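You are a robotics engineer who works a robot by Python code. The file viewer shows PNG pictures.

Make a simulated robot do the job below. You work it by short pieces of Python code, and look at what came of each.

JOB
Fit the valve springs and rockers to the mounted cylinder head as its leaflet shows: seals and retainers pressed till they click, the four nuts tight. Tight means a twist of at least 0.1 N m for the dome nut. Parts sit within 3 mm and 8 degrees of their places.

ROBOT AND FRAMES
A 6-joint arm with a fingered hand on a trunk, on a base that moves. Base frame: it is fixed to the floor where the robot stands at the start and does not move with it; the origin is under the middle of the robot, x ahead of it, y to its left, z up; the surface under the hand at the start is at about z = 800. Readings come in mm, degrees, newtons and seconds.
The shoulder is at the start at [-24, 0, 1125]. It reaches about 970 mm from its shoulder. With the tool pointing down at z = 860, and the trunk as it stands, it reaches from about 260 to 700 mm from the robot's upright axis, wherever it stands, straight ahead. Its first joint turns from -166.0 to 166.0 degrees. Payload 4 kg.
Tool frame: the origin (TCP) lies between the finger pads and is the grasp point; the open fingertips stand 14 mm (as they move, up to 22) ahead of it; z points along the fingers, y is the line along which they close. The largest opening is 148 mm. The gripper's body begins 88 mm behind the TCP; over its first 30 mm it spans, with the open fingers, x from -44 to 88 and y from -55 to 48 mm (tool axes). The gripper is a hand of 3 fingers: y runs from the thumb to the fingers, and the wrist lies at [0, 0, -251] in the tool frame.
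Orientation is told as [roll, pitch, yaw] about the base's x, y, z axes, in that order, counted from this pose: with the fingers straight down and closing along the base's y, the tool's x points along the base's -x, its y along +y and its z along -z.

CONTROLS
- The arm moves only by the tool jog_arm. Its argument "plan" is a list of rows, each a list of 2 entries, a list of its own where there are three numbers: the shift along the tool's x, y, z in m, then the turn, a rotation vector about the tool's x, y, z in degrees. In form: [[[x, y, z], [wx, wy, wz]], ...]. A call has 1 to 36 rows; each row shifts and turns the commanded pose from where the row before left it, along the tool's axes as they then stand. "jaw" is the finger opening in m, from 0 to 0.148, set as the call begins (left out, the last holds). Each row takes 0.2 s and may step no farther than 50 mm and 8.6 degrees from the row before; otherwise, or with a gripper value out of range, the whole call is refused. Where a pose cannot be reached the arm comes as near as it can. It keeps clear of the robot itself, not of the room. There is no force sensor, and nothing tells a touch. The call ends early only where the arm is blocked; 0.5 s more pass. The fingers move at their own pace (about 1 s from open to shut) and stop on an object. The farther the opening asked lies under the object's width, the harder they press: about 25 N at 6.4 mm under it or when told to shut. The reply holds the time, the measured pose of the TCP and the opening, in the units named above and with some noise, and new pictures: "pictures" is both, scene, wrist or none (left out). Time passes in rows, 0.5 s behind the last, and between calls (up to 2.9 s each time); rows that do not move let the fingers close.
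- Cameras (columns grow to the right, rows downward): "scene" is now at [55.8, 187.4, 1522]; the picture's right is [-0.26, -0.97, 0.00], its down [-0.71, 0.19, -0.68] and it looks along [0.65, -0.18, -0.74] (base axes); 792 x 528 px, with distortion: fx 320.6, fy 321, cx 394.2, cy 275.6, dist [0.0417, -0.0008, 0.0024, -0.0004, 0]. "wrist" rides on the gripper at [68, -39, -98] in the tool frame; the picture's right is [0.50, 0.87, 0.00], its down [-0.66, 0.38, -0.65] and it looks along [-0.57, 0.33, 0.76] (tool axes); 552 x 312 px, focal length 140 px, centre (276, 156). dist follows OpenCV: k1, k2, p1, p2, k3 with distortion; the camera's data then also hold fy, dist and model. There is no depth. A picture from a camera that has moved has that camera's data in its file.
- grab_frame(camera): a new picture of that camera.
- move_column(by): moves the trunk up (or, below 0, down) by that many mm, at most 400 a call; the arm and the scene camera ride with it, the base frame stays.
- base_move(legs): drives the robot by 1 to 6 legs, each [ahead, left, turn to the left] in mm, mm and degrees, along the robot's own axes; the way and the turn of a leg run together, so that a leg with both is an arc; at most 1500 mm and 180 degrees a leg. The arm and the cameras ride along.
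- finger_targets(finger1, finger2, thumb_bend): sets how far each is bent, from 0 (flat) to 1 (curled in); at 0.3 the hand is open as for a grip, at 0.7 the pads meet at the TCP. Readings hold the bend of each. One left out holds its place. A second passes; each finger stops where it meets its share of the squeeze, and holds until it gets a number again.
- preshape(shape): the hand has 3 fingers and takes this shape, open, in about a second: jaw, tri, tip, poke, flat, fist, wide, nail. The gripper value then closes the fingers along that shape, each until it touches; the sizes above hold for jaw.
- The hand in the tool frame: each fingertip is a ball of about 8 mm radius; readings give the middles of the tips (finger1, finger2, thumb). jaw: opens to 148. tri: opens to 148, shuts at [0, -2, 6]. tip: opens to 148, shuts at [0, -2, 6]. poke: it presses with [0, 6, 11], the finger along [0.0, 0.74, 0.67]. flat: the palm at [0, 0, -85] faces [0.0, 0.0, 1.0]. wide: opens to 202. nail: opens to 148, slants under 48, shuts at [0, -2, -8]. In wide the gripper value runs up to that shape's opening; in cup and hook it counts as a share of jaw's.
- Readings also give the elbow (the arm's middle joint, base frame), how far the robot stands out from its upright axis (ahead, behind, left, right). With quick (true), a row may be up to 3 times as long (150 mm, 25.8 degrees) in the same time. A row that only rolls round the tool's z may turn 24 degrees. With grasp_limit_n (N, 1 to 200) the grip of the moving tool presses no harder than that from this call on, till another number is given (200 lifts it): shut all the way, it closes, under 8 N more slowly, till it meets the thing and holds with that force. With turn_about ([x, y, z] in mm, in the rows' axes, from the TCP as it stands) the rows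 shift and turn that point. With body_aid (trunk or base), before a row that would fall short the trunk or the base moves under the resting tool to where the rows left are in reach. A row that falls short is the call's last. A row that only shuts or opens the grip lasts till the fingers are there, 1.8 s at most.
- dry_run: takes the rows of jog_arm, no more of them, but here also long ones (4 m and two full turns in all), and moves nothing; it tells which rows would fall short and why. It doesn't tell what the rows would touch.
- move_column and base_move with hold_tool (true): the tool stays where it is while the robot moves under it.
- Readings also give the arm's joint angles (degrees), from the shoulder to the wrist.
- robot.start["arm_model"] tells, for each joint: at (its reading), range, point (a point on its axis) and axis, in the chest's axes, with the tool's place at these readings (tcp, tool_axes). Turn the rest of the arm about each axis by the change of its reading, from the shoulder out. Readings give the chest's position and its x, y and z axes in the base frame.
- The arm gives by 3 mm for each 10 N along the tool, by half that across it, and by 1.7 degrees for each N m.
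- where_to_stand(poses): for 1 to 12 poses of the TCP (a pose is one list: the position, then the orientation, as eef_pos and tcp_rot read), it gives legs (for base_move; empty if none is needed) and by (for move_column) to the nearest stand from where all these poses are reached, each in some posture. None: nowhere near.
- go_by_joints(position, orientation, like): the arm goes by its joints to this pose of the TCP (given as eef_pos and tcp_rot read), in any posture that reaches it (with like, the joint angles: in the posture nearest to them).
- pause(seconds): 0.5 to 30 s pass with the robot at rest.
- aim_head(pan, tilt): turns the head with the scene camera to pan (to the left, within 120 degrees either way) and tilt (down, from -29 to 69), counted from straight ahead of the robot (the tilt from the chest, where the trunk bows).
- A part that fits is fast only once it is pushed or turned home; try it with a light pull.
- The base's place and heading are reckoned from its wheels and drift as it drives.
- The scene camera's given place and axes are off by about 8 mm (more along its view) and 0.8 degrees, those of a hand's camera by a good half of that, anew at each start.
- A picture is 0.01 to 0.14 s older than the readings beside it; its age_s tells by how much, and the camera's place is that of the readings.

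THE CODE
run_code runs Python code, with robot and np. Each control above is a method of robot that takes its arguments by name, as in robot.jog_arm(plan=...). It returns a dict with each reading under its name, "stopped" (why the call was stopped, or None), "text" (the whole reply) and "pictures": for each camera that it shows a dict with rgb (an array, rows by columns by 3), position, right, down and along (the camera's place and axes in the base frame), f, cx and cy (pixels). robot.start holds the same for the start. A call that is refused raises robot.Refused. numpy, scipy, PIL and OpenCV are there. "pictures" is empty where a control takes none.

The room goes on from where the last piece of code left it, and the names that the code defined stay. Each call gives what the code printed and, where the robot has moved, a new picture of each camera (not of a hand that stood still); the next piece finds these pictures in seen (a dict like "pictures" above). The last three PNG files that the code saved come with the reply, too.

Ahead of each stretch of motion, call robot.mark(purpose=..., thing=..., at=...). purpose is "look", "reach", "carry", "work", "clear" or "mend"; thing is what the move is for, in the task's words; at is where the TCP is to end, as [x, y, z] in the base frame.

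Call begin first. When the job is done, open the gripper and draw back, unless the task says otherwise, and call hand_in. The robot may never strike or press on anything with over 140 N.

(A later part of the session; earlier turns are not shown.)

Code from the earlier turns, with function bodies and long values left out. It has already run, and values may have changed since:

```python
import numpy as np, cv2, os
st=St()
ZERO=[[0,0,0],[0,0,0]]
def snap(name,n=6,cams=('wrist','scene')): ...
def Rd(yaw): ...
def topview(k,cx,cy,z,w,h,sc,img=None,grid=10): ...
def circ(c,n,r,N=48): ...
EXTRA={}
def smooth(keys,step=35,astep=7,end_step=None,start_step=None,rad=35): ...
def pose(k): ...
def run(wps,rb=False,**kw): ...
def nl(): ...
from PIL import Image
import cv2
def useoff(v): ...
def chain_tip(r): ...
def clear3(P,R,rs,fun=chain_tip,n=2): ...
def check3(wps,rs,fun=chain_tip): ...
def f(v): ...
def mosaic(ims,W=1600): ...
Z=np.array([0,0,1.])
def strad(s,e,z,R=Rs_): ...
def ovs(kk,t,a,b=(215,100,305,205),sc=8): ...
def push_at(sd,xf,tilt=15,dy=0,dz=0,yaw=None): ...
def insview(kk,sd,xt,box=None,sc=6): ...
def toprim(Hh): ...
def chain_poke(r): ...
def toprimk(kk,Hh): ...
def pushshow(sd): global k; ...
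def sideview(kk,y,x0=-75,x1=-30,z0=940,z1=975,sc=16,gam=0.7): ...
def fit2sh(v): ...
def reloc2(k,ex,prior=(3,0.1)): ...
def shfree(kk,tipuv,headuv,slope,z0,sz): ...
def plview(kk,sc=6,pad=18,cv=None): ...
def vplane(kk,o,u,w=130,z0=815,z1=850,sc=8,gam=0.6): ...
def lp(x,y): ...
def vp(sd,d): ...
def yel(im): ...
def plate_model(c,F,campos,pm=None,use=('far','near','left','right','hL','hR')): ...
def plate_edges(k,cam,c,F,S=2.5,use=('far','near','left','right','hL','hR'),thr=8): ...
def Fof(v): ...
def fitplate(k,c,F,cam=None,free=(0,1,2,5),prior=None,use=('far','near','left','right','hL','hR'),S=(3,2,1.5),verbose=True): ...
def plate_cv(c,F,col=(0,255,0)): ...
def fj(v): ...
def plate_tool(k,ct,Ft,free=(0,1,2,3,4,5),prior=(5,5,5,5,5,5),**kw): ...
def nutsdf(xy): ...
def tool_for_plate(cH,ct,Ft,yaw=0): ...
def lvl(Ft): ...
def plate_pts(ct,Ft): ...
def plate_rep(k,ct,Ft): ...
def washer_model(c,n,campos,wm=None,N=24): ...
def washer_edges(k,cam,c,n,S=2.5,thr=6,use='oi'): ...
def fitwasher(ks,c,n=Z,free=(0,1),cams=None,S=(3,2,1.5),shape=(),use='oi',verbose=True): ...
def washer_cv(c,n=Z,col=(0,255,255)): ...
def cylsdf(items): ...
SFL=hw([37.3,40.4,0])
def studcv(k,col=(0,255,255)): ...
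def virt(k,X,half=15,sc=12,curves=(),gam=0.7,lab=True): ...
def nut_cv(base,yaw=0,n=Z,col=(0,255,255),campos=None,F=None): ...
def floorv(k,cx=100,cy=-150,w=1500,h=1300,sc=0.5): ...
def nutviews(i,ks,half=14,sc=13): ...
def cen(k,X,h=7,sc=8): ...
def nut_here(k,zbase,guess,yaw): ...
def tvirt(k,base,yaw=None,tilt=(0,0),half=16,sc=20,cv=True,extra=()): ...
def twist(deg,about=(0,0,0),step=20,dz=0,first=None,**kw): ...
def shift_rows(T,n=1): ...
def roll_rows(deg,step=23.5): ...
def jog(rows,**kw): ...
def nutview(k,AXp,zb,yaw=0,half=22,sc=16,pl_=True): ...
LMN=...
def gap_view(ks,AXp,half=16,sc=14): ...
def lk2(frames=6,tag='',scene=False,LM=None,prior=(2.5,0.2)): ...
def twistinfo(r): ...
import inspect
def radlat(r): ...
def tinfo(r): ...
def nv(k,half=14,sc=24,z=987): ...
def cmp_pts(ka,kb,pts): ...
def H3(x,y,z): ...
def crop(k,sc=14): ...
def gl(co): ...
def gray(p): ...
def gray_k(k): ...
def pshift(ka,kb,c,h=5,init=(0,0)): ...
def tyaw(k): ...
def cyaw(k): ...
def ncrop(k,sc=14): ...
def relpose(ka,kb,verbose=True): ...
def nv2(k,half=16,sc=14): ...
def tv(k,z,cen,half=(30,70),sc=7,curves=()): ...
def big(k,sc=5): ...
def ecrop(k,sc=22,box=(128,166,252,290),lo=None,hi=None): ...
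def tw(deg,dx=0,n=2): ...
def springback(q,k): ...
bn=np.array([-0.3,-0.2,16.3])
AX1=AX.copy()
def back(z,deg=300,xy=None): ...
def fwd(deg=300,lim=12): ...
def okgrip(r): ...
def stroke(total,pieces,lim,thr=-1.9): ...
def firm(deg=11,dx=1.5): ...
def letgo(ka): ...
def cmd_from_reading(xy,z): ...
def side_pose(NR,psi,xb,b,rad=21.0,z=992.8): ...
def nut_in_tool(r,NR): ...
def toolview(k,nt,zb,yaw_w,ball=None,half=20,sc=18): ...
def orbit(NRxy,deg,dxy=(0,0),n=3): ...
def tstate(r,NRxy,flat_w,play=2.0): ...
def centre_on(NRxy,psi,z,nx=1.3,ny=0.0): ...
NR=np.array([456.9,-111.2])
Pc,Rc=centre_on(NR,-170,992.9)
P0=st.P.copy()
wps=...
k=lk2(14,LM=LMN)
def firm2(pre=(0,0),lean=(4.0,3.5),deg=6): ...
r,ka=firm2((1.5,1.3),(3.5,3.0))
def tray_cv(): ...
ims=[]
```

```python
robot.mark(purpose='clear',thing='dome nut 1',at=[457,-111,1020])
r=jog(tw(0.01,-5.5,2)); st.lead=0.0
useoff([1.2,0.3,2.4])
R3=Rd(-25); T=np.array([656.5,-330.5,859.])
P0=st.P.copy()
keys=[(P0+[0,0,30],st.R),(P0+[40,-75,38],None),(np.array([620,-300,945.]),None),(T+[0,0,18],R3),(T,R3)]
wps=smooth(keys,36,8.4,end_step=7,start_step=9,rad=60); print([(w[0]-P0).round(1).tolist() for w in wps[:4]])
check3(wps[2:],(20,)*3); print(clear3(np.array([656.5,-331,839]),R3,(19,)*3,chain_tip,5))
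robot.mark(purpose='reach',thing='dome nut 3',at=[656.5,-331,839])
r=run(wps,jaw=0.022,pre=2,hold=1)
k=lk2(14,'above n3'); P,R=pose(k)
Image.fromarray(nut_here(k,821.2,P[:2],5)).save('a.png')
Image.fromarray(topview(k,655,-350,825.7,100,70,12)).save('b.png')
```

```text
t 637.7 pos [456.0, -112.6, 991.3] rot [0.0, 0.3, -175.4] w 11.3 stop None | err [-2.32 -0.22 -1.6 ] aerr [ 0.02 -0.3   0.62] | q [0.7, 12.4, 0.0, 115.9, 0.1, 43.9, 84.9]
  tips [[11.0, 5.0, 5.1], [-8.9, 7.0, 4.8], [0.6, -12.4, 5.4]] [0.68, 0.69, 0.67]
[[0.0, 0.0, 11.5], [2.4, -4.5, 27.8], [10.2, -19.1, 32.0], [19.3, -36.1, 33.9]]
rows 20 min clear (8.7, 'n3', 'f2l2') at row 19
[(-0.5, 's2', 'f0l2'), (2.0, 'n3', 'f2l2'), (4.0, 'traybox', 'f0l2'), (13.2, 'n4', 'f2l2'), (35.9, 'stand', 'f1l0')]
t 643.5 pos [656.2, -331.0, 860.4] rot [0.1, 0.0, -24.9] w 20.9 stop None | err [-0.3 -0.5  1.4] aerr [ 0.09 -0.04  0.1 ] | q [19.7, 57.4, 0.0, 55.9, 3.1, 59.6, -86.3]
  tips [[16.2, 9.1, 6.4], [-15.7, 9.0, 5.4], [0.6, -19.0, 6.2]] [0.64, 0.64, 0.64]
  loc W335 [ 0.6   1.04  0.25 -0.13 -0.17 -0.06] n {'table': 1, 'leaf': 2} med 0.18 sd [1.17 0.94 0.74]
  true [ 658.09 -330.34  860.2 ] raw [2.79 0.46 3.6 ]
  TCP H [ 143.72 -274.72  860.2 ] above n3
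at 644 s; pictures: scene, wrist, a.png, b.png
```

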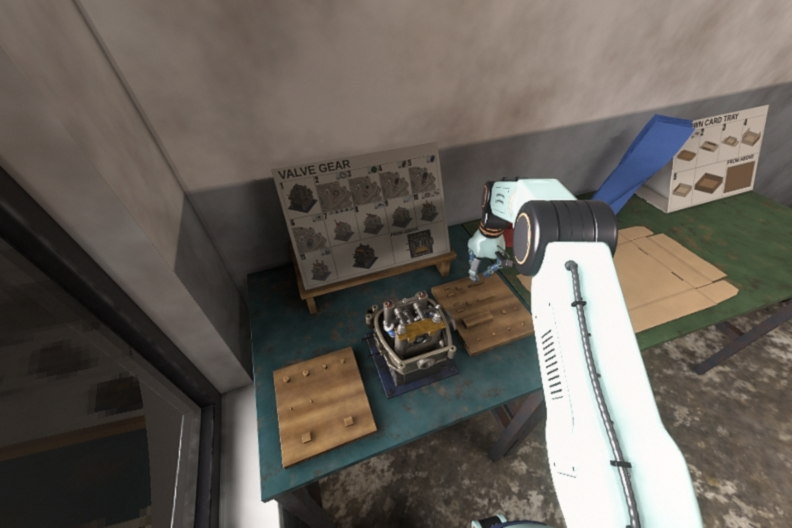

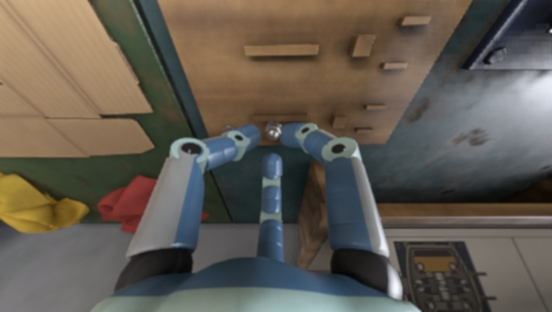

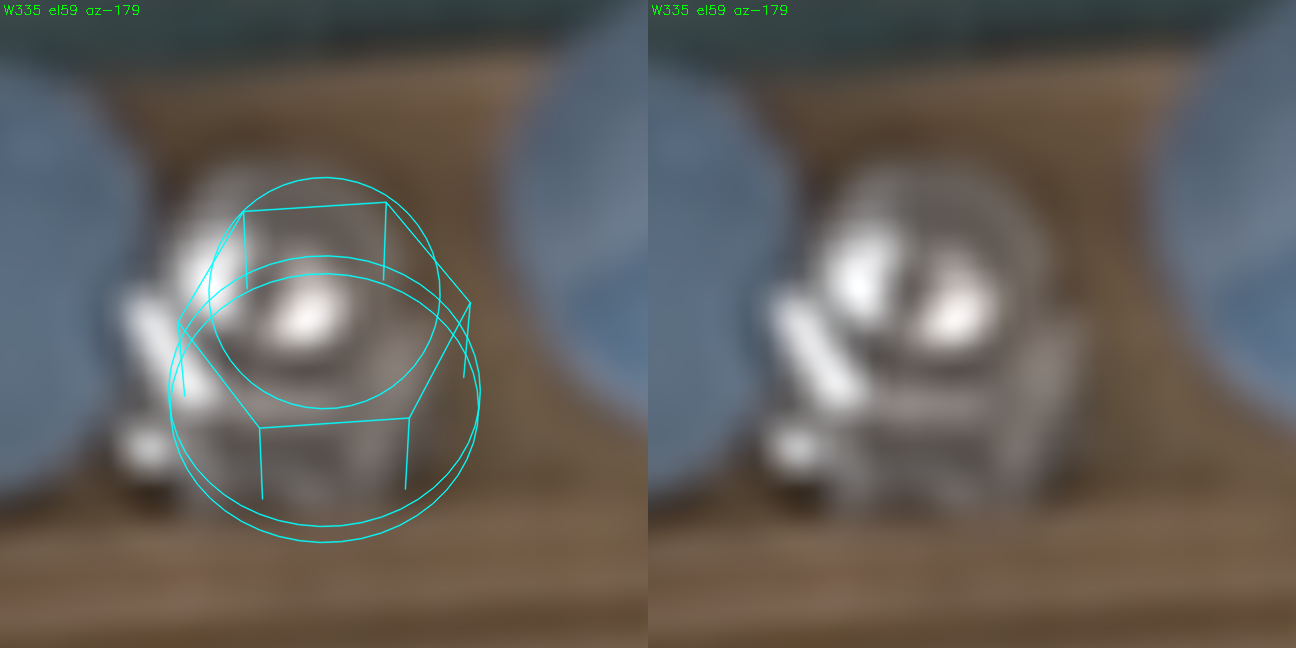

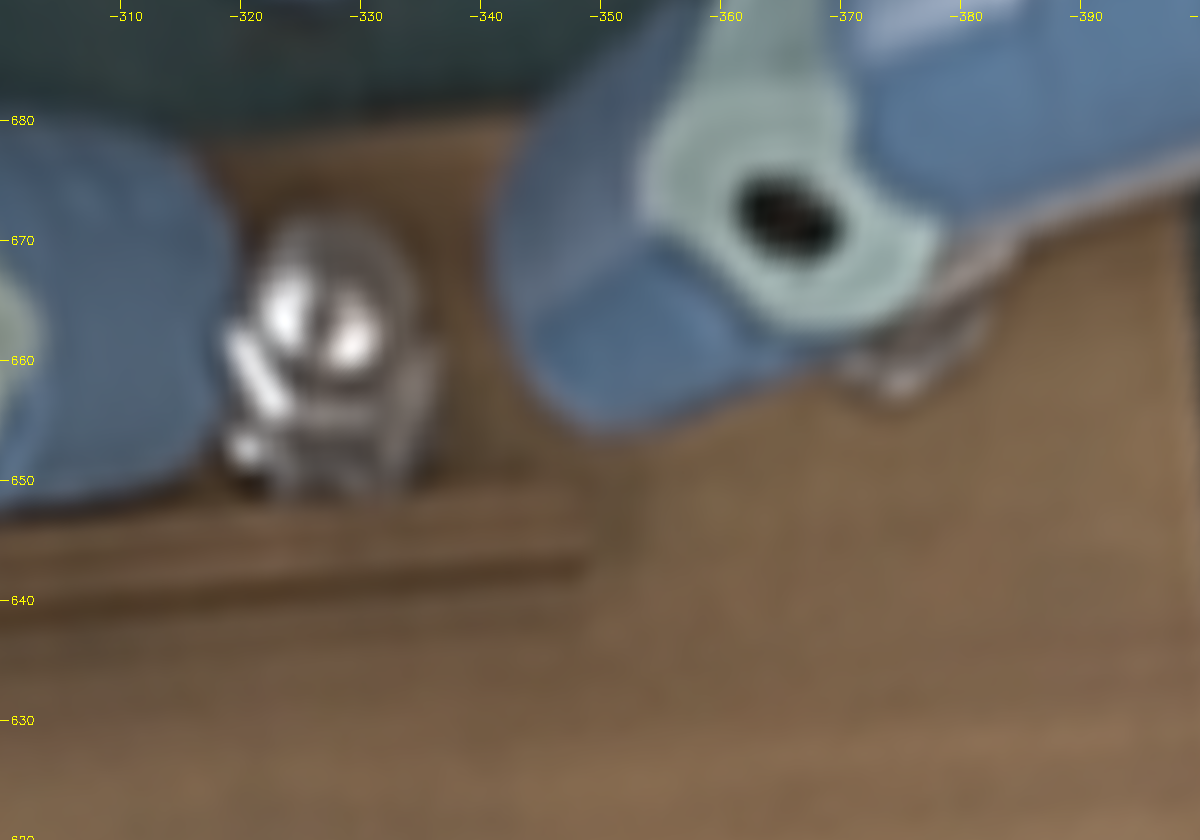

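```python
P0=st.P.copy(); T=np.r_[P0[:2]+[0.5,2.3],838.6]
r=run([(np.r_[T[:2],850.],R3,50),(np.r_[T[:2],842.5],R3,50),(T,R3,50)],hold=1)
k=lk2(10,'at n3'); P,R=pose(k)
Image.fromarray(nut_here(k,821.2,P[:2],2)).save('a.png')
```

```text
t 644.4 pos [658.1, -329.0, 841.2] rot [0.1, -0.1, -24.9] w 21.7 stop None | err [ 1.1 -0.8  2.6] aerr [ 0.05 -0.13  0.1 ] | q [19.4, 58.9, 0.0, 55.8, 3.0, 58.0, -85.9]
  tips [[16.2, 9.1, 6.4], [-15.7, 9.0, 5.4], [0.0, -18.3, 5.6]] [0.64, 0.64, 0.64]
  loc W336 [-1.27  0.57  0.2   0.01  0.02  0.04] n {'table': 1} med 0.03 sd [1.19 2.12 1.49]
  true [ 655.8  -327.32  842.85] raw [-0.    1.18  6.65]
  TCP H [ 141.69 -271.52  842.85] at n3
at 644 s; pictures: scene, wrist, a.png
```

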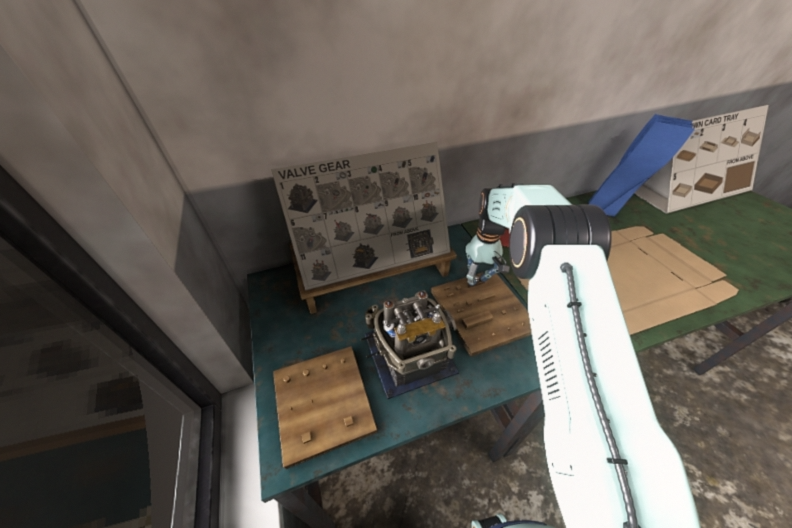

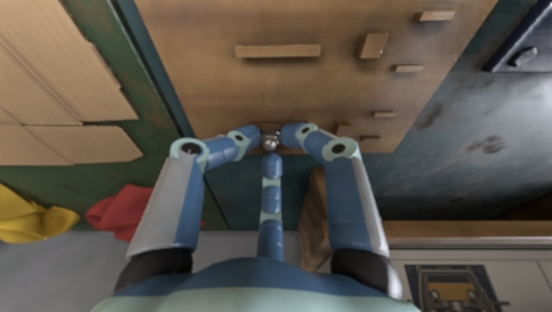

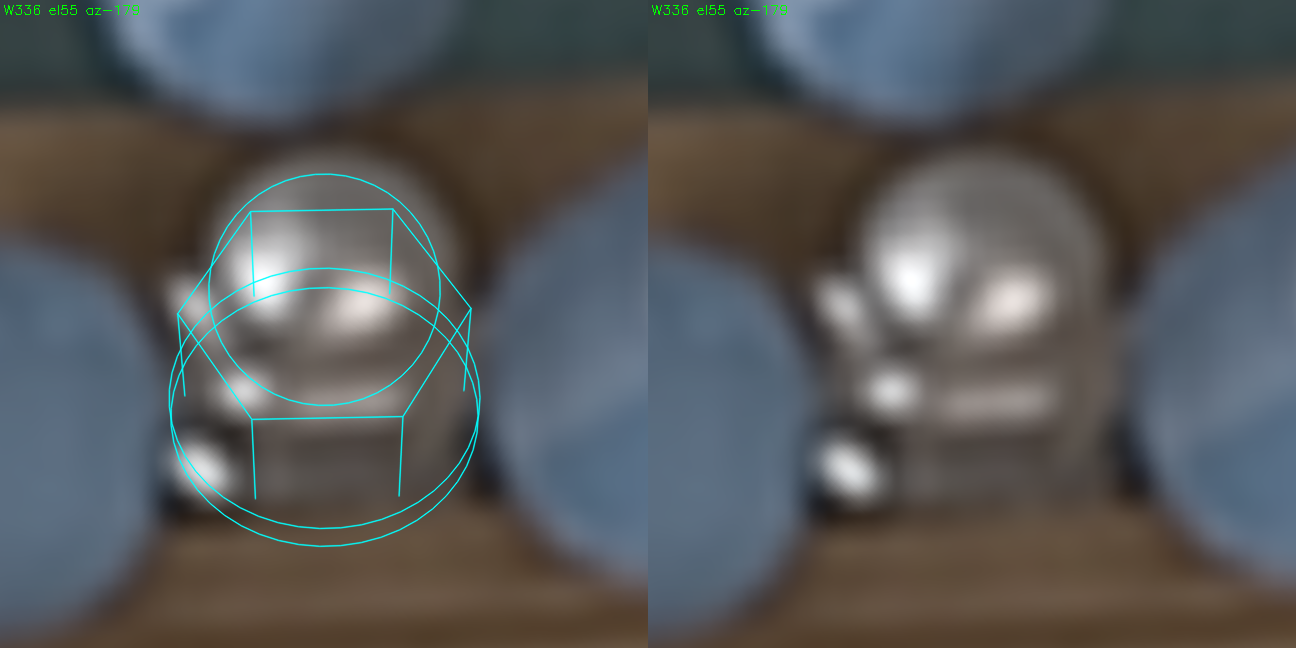

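```python
r=jog([ZERO],jaw=0.0,grasp_limit_n=8); tinfo(r)
n=nl(); snap(n,12,cams=('wrist',)); kp='W%d'%n
Image.fromarray(mosaic([tvirt(kp,bn,25),tvirt(kp,bn,cv=False),tvirt('W311',bn,25),tvirt('W311',bn,cv=False)],1300)).save('a.png')
```

```text
t 645.1 pos [658.3, -329.3, 840.9] rot [0.0, -0.1, -24.9] w 10.1 stop None | err [ 1.3 -1.1  2.3] aerr [-0.04 -0.09  0.1 ] | q [19.4, 58.9, 0.0, 55.8, 2.9, 58.1, -85.8]
  tips [[12.1, 6.8, 5.6], [-10.5, 6.2, 6.5], [-0.1, -13.6, 5.9]] [0.67, 0.68, 0.67]
  rad [13.9 12.2 13.6] lat(+lead) [-0.2 -0.1 -0.1] z [5.6 6.5 5.9] | nut in tool [ 1.  -0.4] rho 13.2 | arm err tool [-1.6 -0.4 -2.3]
at 645 s; pictures: scene, wrist, a.png
```

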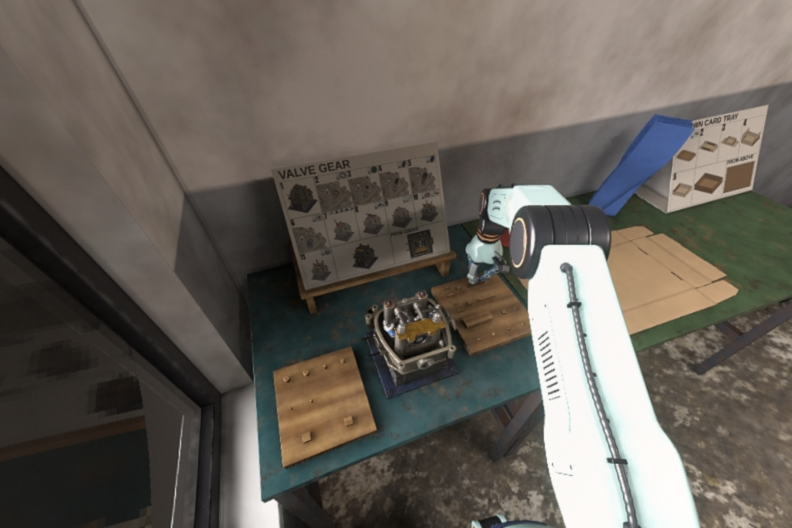

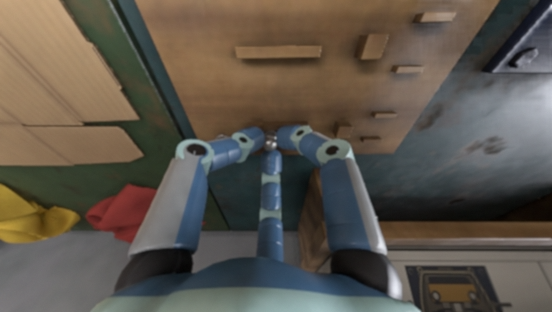

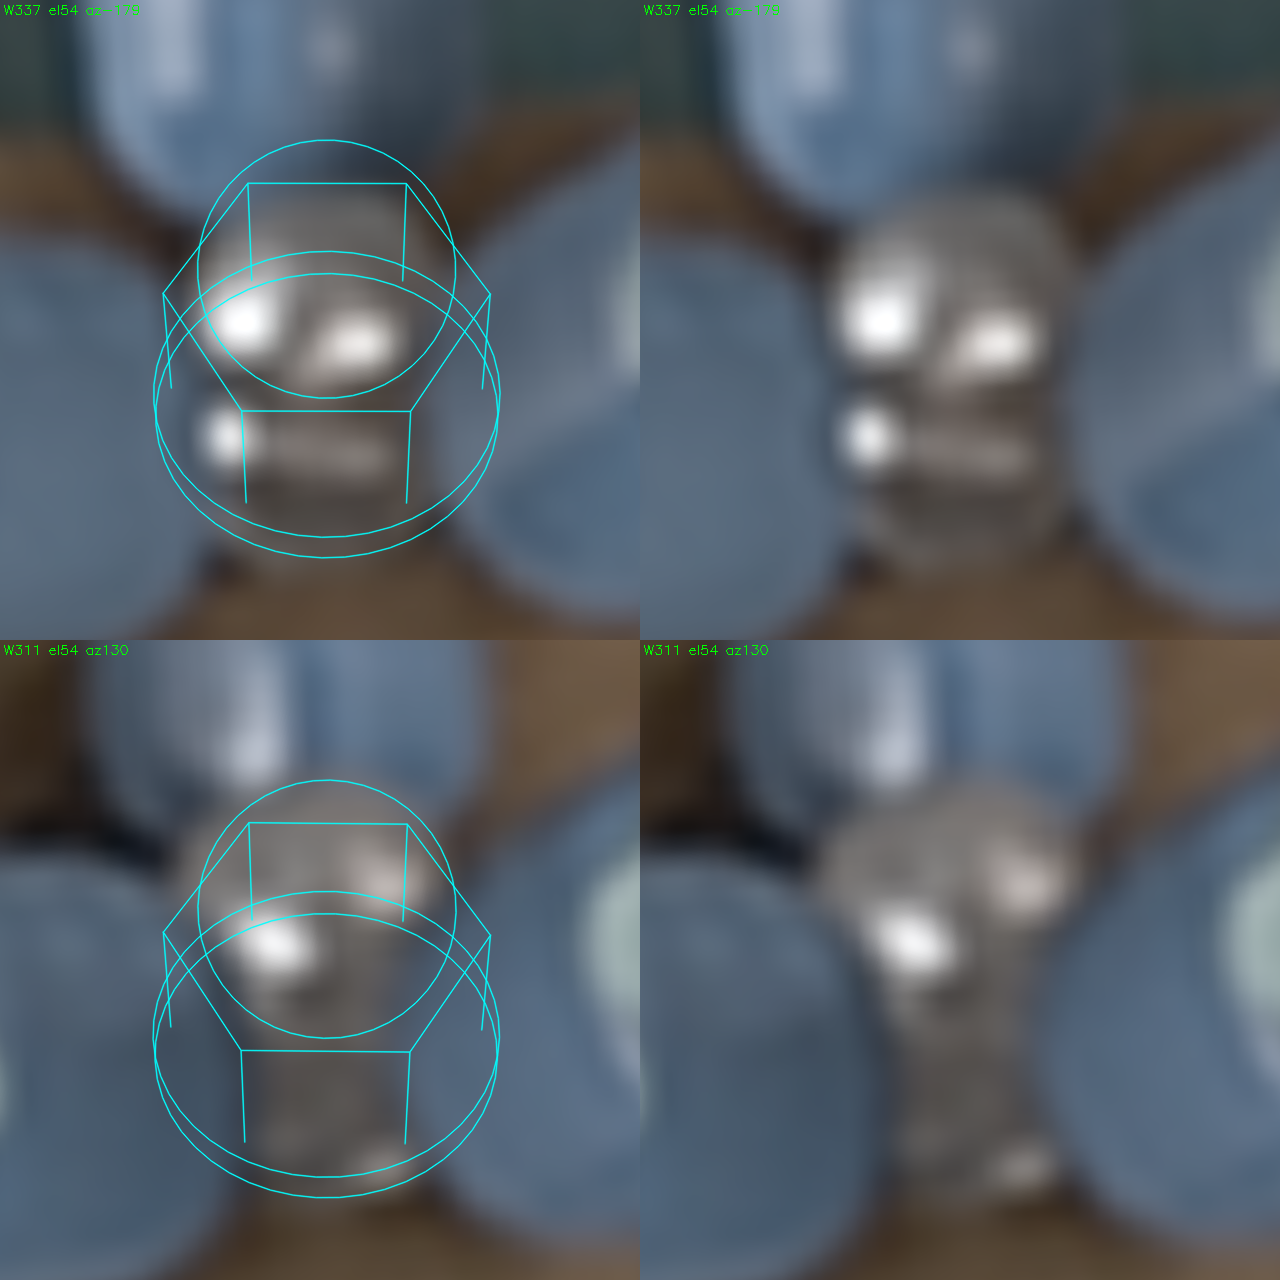

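```python
robot.mark(purpose='reach',thing='dome nut 3',at=[664,-328,837])
P0=st.P.copy()
r=run([(P0+[0,0,3.5],R3,50),(P0+[3.5,0.3,4.0],R3,50),(P0+[6.5,0.6,3.0],R3,50),(P0+[6.5,0.6,1.2],R3,50)],pre=2,hold=1); tinfo(r)
n=nl(); snap(n,12,cams=('wrist',)); kq='W%d'%n
Image.fromarray(mosaic([tvirt(kq,bn,25),tvirt(kq,bn,cv=False)],1300)).save('a.png')
```

```text
t 646.7 pos [663.3, -327.9, 842.1] rot [0.1, -0.1, -24.9] w 10.7 stop None | err [-0.2 -0.3  2.3] aerr [ 0.05 -0.13  0.1 ] | q [19.2, 59.9, 0.0, 53.7, 3.0, 59.1, -85.6]
  tips [[10.1, 6.1, 5.0], [-9.5, 4.0, 6.8], [0.4, -13.3, 4.4]] [0.68, 0.69, 0.67]
  rad [11.8 10.2 13.3] lat(+lead) [0.2 1.3 0.4] z [5.  6.8 4.4] | nut in tool [ 1.  -1.5] rho 11.8 | arm err tool [ 0.1 -0.4 -2.3]
at 647 s; pictures: scene, wrist, a.png
```

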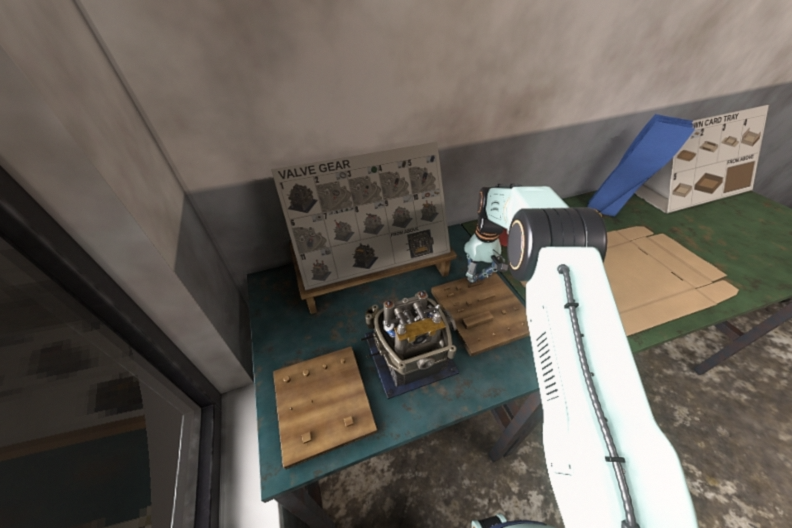

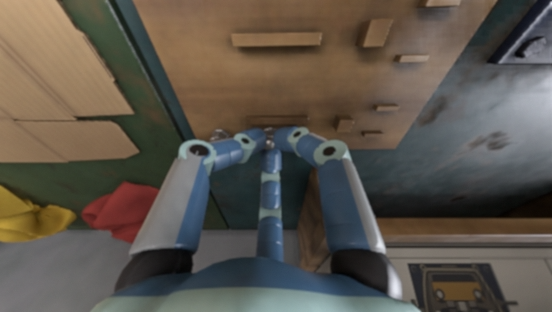

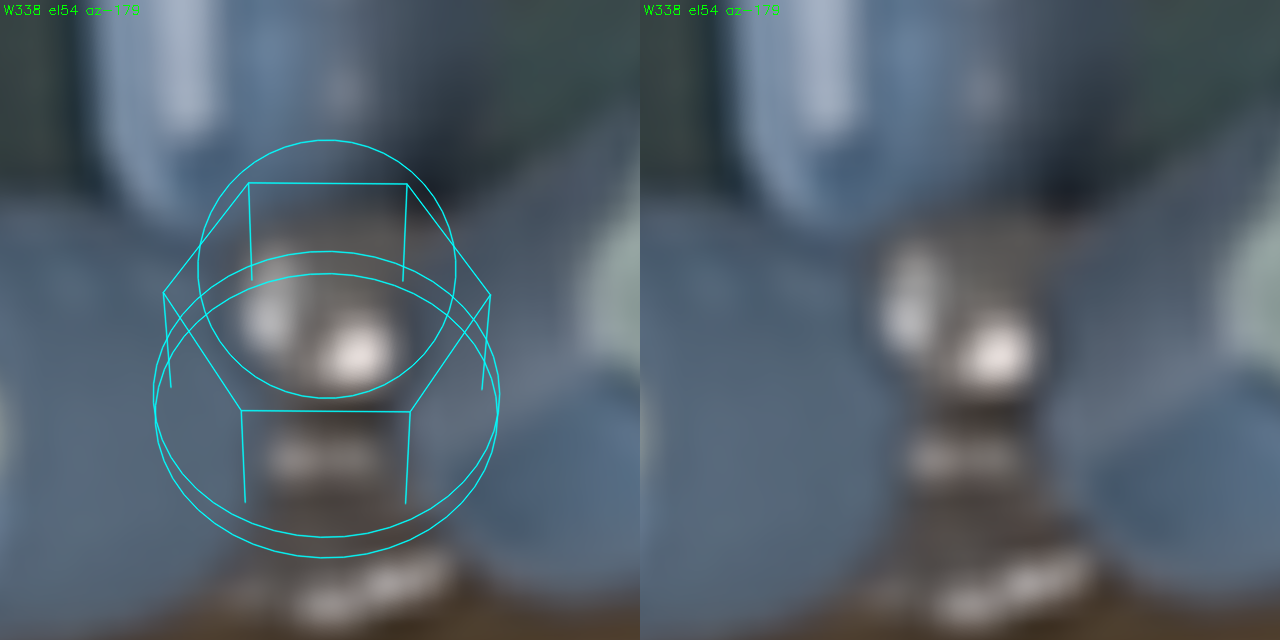

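```python
P0=st.P.copy()
r=jog(shift_rows(P0+[0,0,-1.3]))
r=jog([ZERO,ZERO]+shift_rows(np.r_[P0[:2]+[-0.5,0],835.6],2)+[ZERO],jaw=0.019); tinfo(r)
n=nl(); snap(n,12,cams=('wrist',)); k='W%d'%n
Image.fromarray(mosaic([tvirt(k,bn,25),tvirt(k,bn,cv=False)],1300)).save('a.png')
```

```text
t 647.1 pos [663.3, -327.8, 841.7] rot [0.1, -0.1, -24.9] w 10.7 stop None | err [-0.2 -0.2  3.2] aerr [ 0.05 -0.13  0.1 ] | q [19.2, 59.9, 0.0, 53.7, 3.0, 59.1, -85.6]
  tips [[10.1, 6.1, 5.0], [-9.1, 4.3, 4.9], [0.4, -13.3, 4.4]] [0.68, 0.69, 0.67]
t 649.0 pos [663.8, -328.4, 835.9] rot [0.1, -0.1, -24.9] w 18.9 stop None | err [ 0.8 -0.8  0.3] aerr [ 0.05 -0.13  0.1 ] | q [19.1, 60.4, 0.0, 53.6, 3.0, 58.8, -85.6]
  tips [[15.8, 9.7, 5.6], [-14.8, 7.9, 6.6], [0.0, -17.8, 6.3]] [0.65, 0.65, 0.65]
  rad [18.5 16.8 17.8] lat(+lead) [ 0.5  0.6 -0. ] z [5.6 6.6 6.3] | nut in tool [ 1.  -0.1] rho 17.7 | arm err tool [-1.1 -0.4 -0.3]
at 649 s; pictures: scene, wrist, a.png
```

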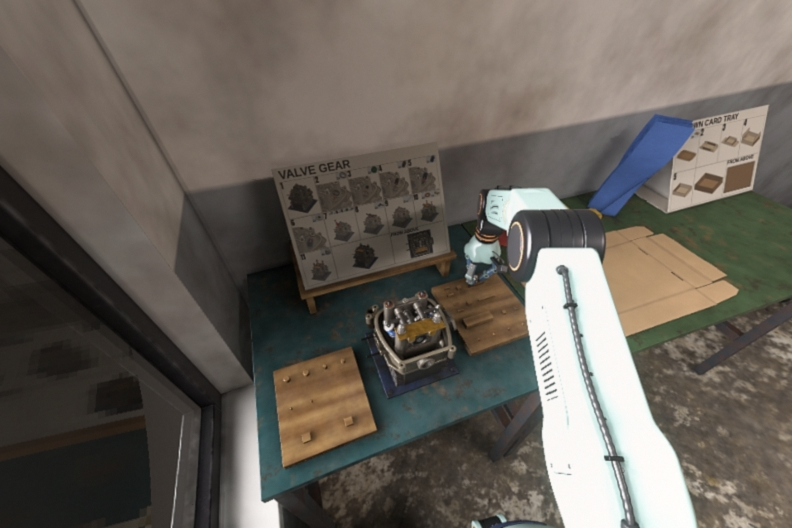

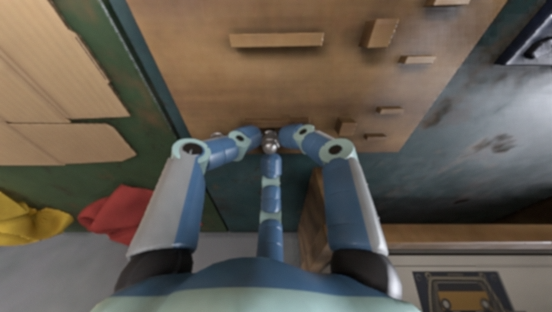

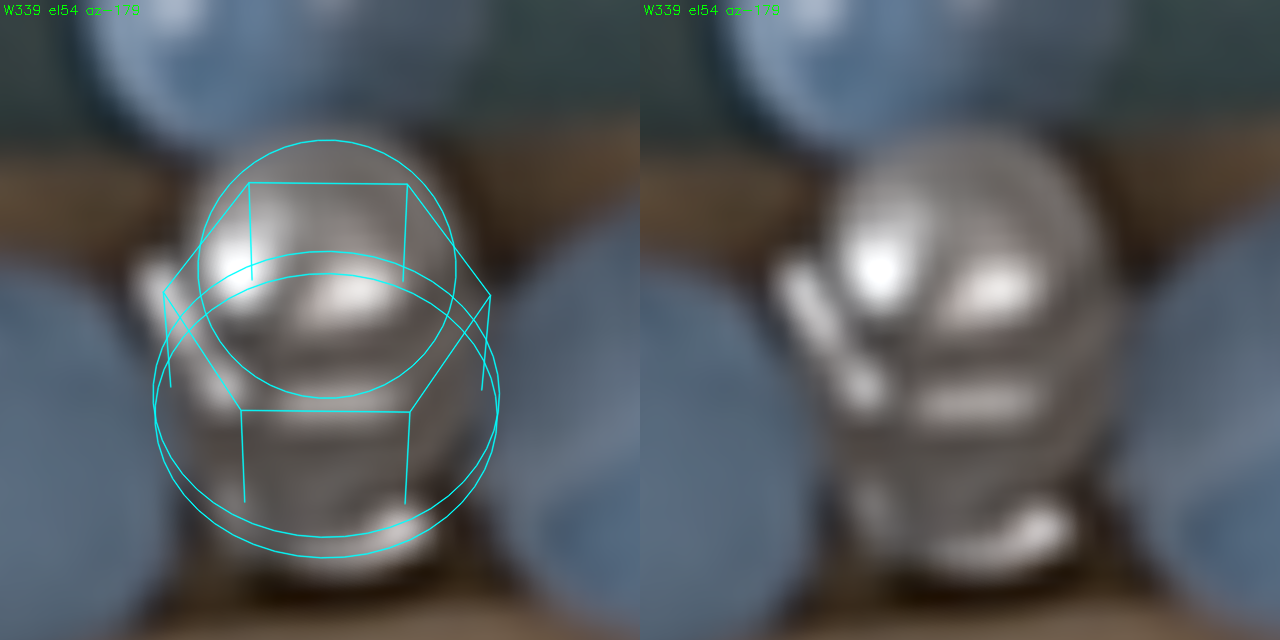

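```python
r=jog([ZERO,ZERO],jaw=0.0,grasp_limit_n=8); tinfo(r)
EXTRA.pop('n3',None)
a_,b_,c_=radlat(r)
if 11<a_.mean()<14.5:
    robot.mark(purpose='carry',thing='dome nut 3',at=[float(x) for x in SFL+[0,0,997]])
    P0=st.P.copy(); r=run([(P0+[0,0,5],R3,50),(P0+[0,0,13],R3,50),(P0+[0,0,22],R3,50)]); tinfo(r)
    n=nl(); snap(n,10,cams=('wrist',)); k=kn3='W%d'%n
    Image.fromarray(mosaic([tvirt(k,bn,25),tvirt(k,bn,cv=False)],1300)).save('a.png')
# far studs, from the well localised pictures
ims=[]
for nm,cen in (('FL',(37.3,40.4)),('FR',(37.3,-40.4))):
    for kk in ['W273','W278','W279','W315','W318','W275']:
        ims.append(tv(kk,982.5,cen,(12,12),10,[(circ(H3(cen[0],cen[1],982.5),Z,3.2),(0,255,0))]))
Image.fromarray(mosaic(ims,1440)).save('b.png')
```

```text
t 650.1 pos [663.9, -328.4, 835.9] rot [0.1, -0.1, -24.9] w 10.9 stop None | err [ 0.9 -0.8  0.3] aerr [ 0.05 -0.13  0.1 ] | q [19.1, 60.4, 0.0, 53.6, 3.0, 58.8, -85.6]
  tips [[10.9, 6.2, 5.2], [-11.1, 7.1, 5.4], [0.2, -13.0, 6.1]] [0.68, 0.67, 0.67]
  rad [12.5 13.2 13. ] lat(+lead) [-0.1 -0.6  0.2] z [5.2 5.4 6.1] | nut in tool [-0.4 -0.1] rho 12.9 | arm err tool [-1.2 -0.3 -0.3]
t 651.2 pos [663.7, -329.1, 858.6] rot [0.1, -0.1, -24.9] w 3.8 stop None | err [ 0.7 -1.5  1. ] aerr [ 0.05 -0.13  0.1 ] | q [19.3, 58.3, 0.0, 54.0, 3.0, 60.4, -85.7]
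  tips [[6.2, 4.4, 5.2], [-7.8, 4.4, 4.9], [-0.5, -8.9, 5.4]] [0.7, 0.7, 0.69]
  rad [7.6 9.  8.9] lat(+lead) [ 0.7  0.1 -0.5] z [5.2 4.9 5.4] | nut in tool [-0.8 -0.4] rho 8.5 | arm err tool [-1.3 -1.1 -1. ]
at 651 s; pictures: scene, wrist, a.png, b.png
```

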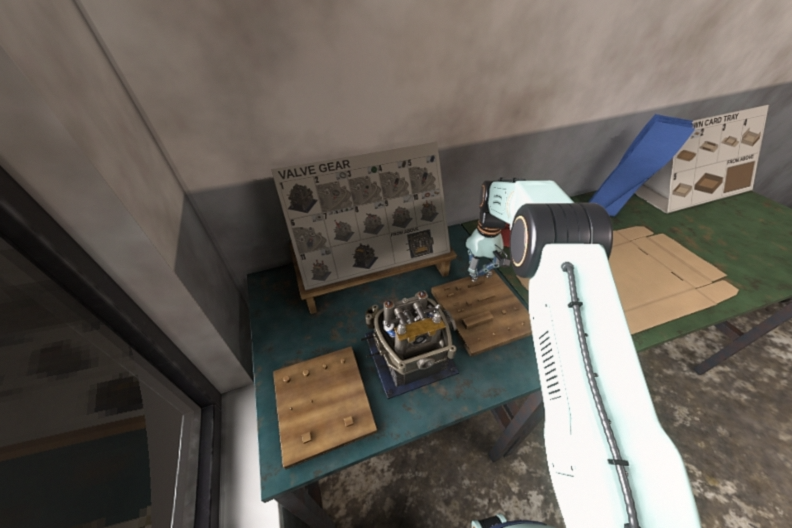

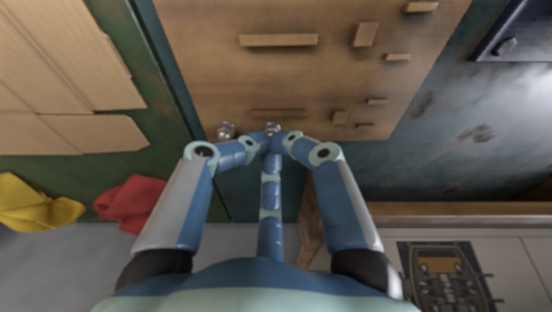

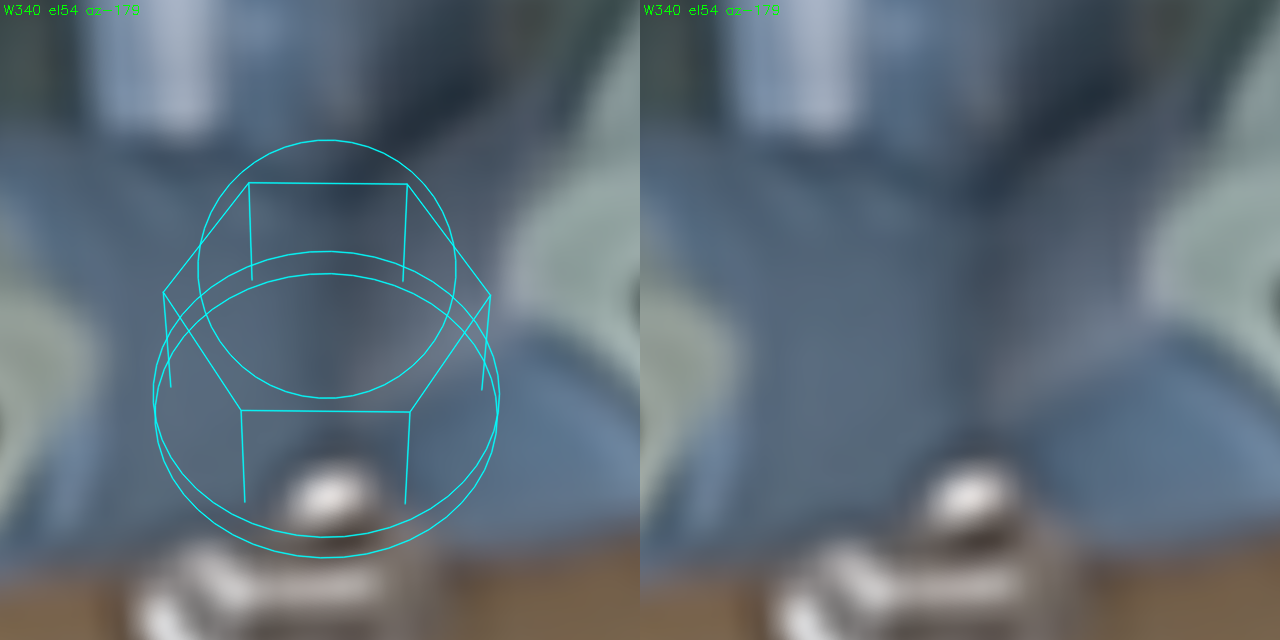

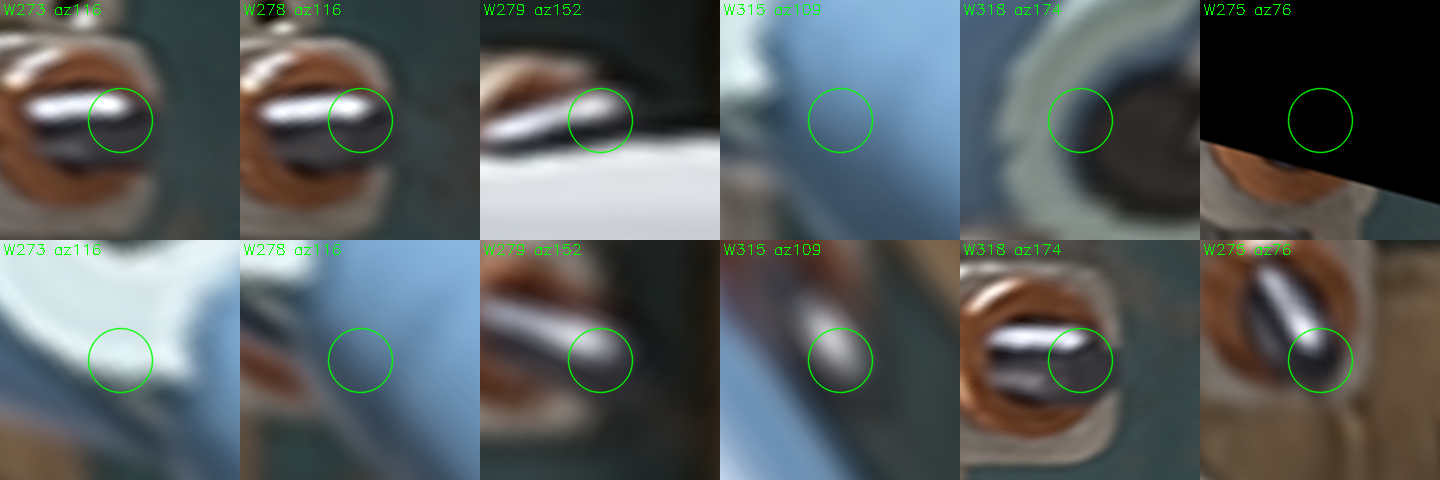

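```python
k=lk2(14,'n3 missed'); P,R=pose(k)
Image.fromarray(nut_here(k,821.2,P[:2],2)).save('a.png')
Image.fromarray(topview(k,660,-350,825.7,100,70,12)).save('b.png')
for P_,R_,r_ in st.log:
    if r_['time_s'] in (564.8,563.5,477.2,479.3): print(r_['time_s'],r_['eef_pos'],r_['grip_width'],r_['fingertips'])
Image.fromarray(mosaic([ncrop(kk,10) for kk in ['W310','W311','W339','W338']],1000)).save('c.png')
```

```text
loc W341 [ 0.56 -0.57 -0.96 -0.02  0.01 -0.02] n {'leaf': 2} med 0.03 sd [1.51 1.86 0.84]
  true [ 662.51 -329.09  858.03] raw [ 0.71 -1.19  2.83]
  TCP H [ 148.23 -273.85  858.03] n3 missed
477.2 [563.9, -311.9, 838.8] 24.6 [[17.0, 10.5, 5.5], [-16.4, 9.4, 6.2], [-0.9, -18.5, 5.3]]
479.3 [565.3, -309.1, 859.3] 9.9 [[10.9, 7.1, 5.9], [-10.6, 7.2, 5.5], [0.1, -11.5, 5.4]]
563.5 [619.4, -303.4, 837.2] 22.2 [[15.8, 10.1, 6.1], [-17.3, 8.4, 6.0], [0.1, -19.2, 6.2]]
564.8 [619.3, -303.4, 837.4] 10.9 [[10.6, 6.2, 6.3], [-11.5, 5.7, 5.8], [0.1, -13.2, 4.7]]
at 651 s; pictures: a.png, b.png, c.png
```

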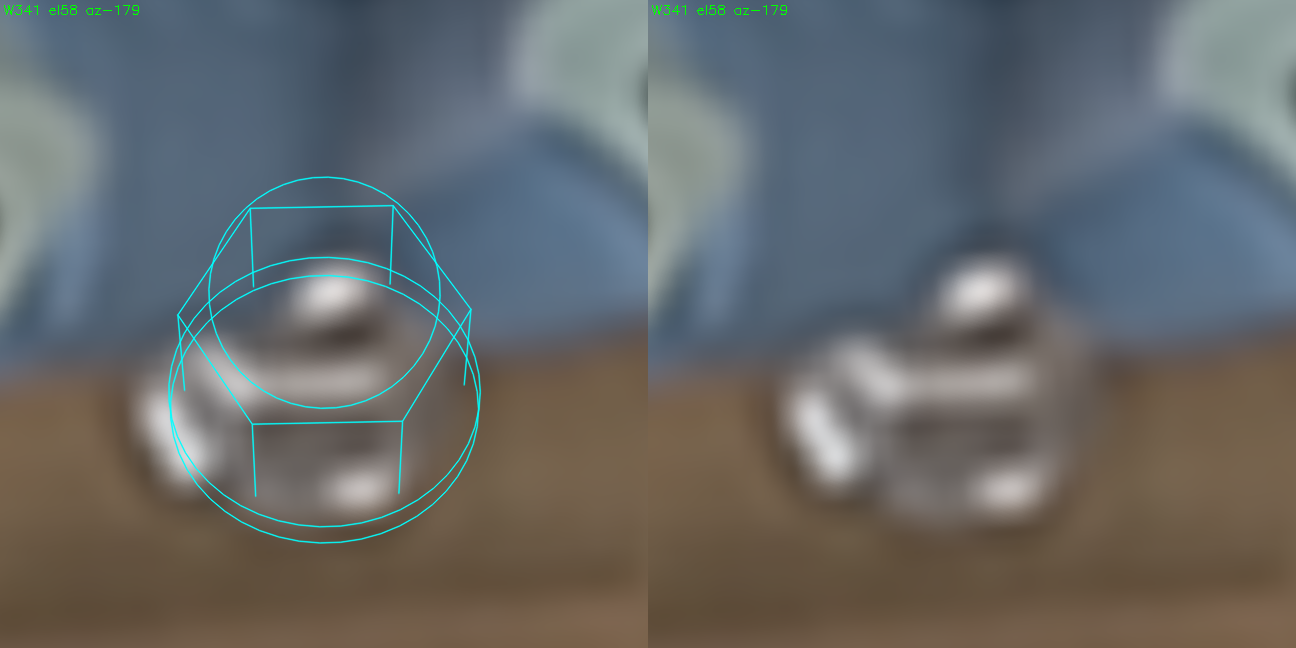

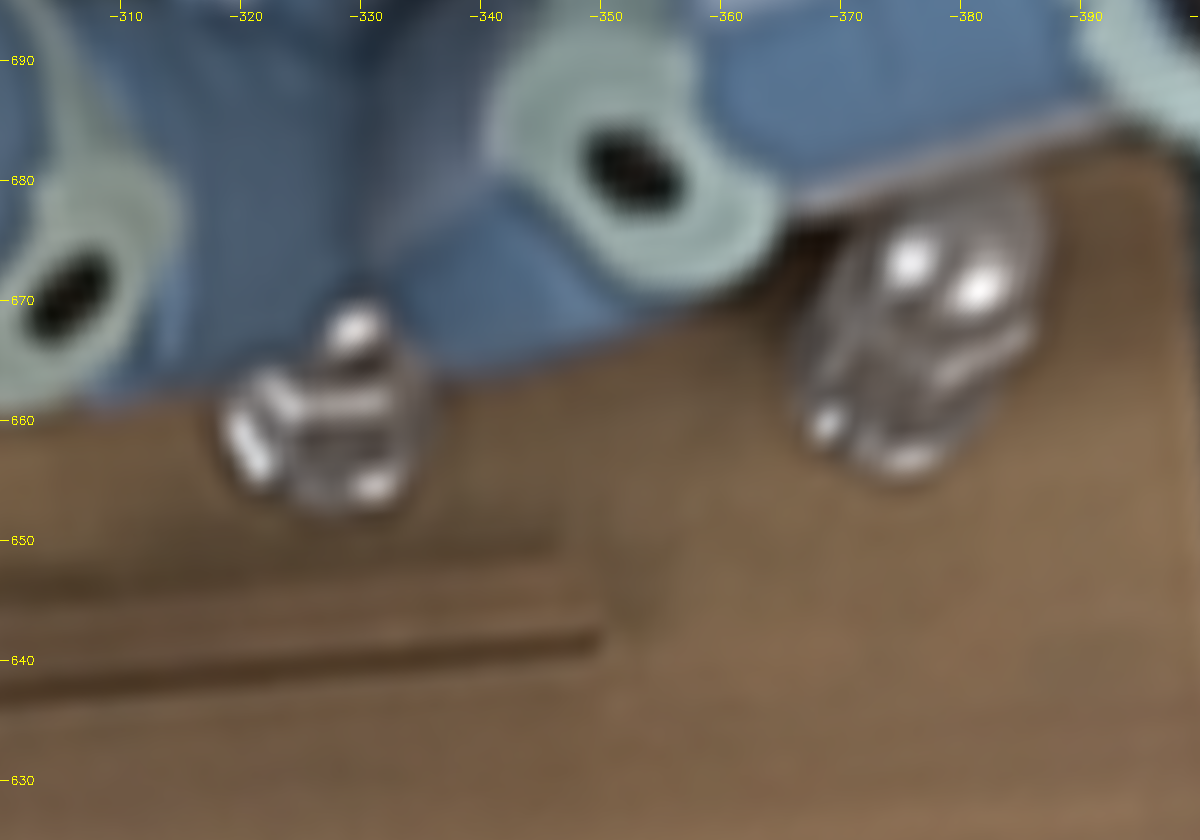

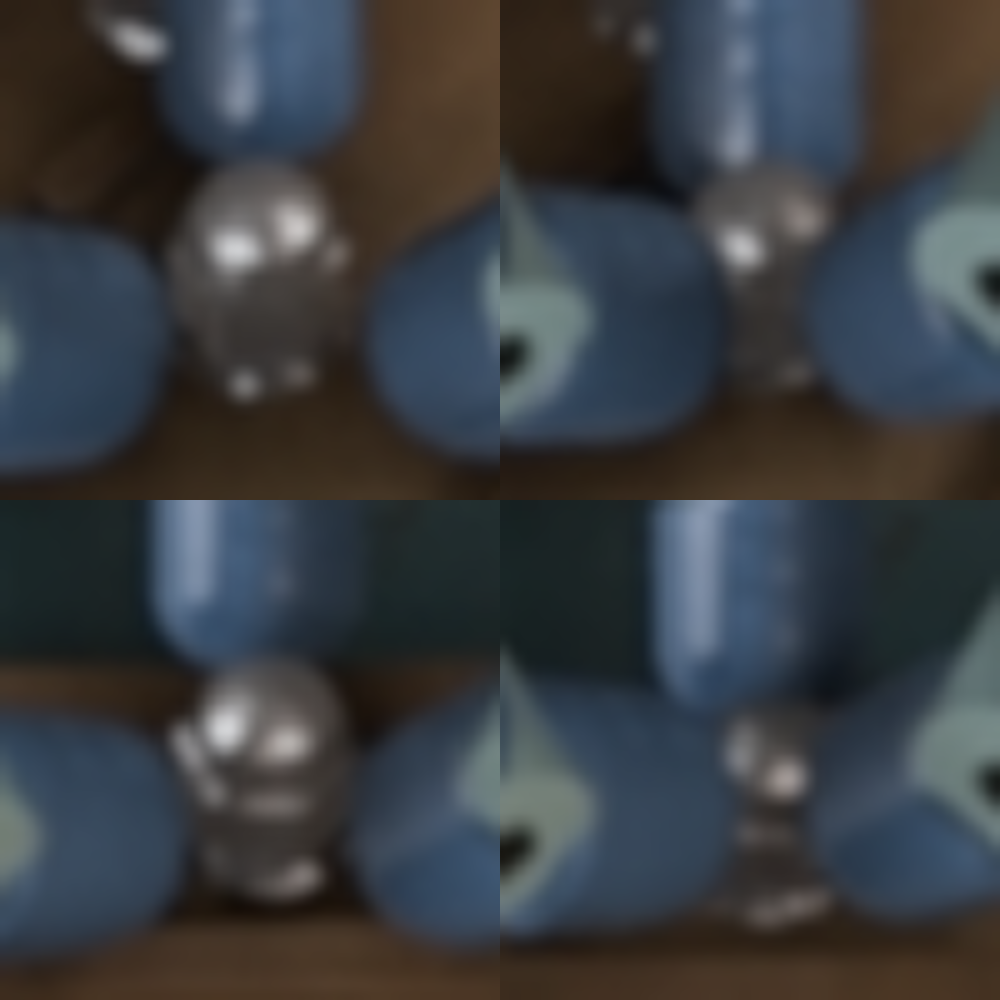

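```python
robot.mark(purpose='mend',thing='dome nut 3',at=[664,-327.5,836])
P0=st.P.copy(); T=np.r_[P0[:2]+[1.3,1.3],835.5]
r=run([(np.r_[T[:2],850.],R3,50),(np.r_[T[:2],841.],R3,50),(T,R3,50)],pre=2,hold=1,jaw=0.020); tinfo(r)
n=nl(); snap(n,10,cams=('wrist',)); k0='W%d'%n
r=jog([ZERO]*5,jaw=0.0,grasp_limit_n=10); tinfo(r)
n=nl(); snap(n,10,cams=('wrist',)); kp='W%d'%n
Image.fromarray(mosaic([tvirt(k0,bn,25),tvirt(kp,bn,25),tvirt('W311',bn,cv=False),tvirt(kp,bn,cv=False)],1300)).save('a.png')
```

```text
t 653.0 pos [664.4, -327.0, 835.8] rot [0.1, -0.1, -24.9] w 19.7 stop None | err [ 0.1 -0.7  0.3] aerr [ 0.05 -0.13  0.1 ] | q [19.1, 60.6, 0.0, 53.2, 3.0, 59.0, -85.6]
  tips [[15.3, 8.5, 6.4], [-14.6, 9.3, 5.8], [-0.9, -16.8, 6.0]] [0.65, 0.65, 0.65]
  rad [17.5 17.3 16.8] lat(+lead) [-0.3 -0.8 -0.9] z [6.4 5.8 6. ] | nut in tool [0.1 0.4] rho 17.2 | arm err tool [-0.4 -0.6 -0.3]
t 654.5 pos [664.4, -327.1, 835.9] rot [0.1, -0.1, -24.9] w 11.4 stop None | err [ 0.1 -0.8  0.4] aerr [ 0.05 -0.13  0.1 ] | q [19.1, 60.6, 0.0, 53.2, 3.0, 58.9, -85.6]
  tips [[11.3, 7.5, 4.8], [-11.5, 6.1, 5.9], [0.6, -12.1, 5.2]] [0.68, 0.68, 0.67]
  rad [13.5 13.  12.1] lat(+lead) [0.8 0.5 0.6] z [4.8 5.9 5.2] | nut in tool [0.3 0.8] rho 12.9 | arm err tool [-0.4 -0.7 -0.4]
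at 655 s; pictures: scene, wrist, a.png
```

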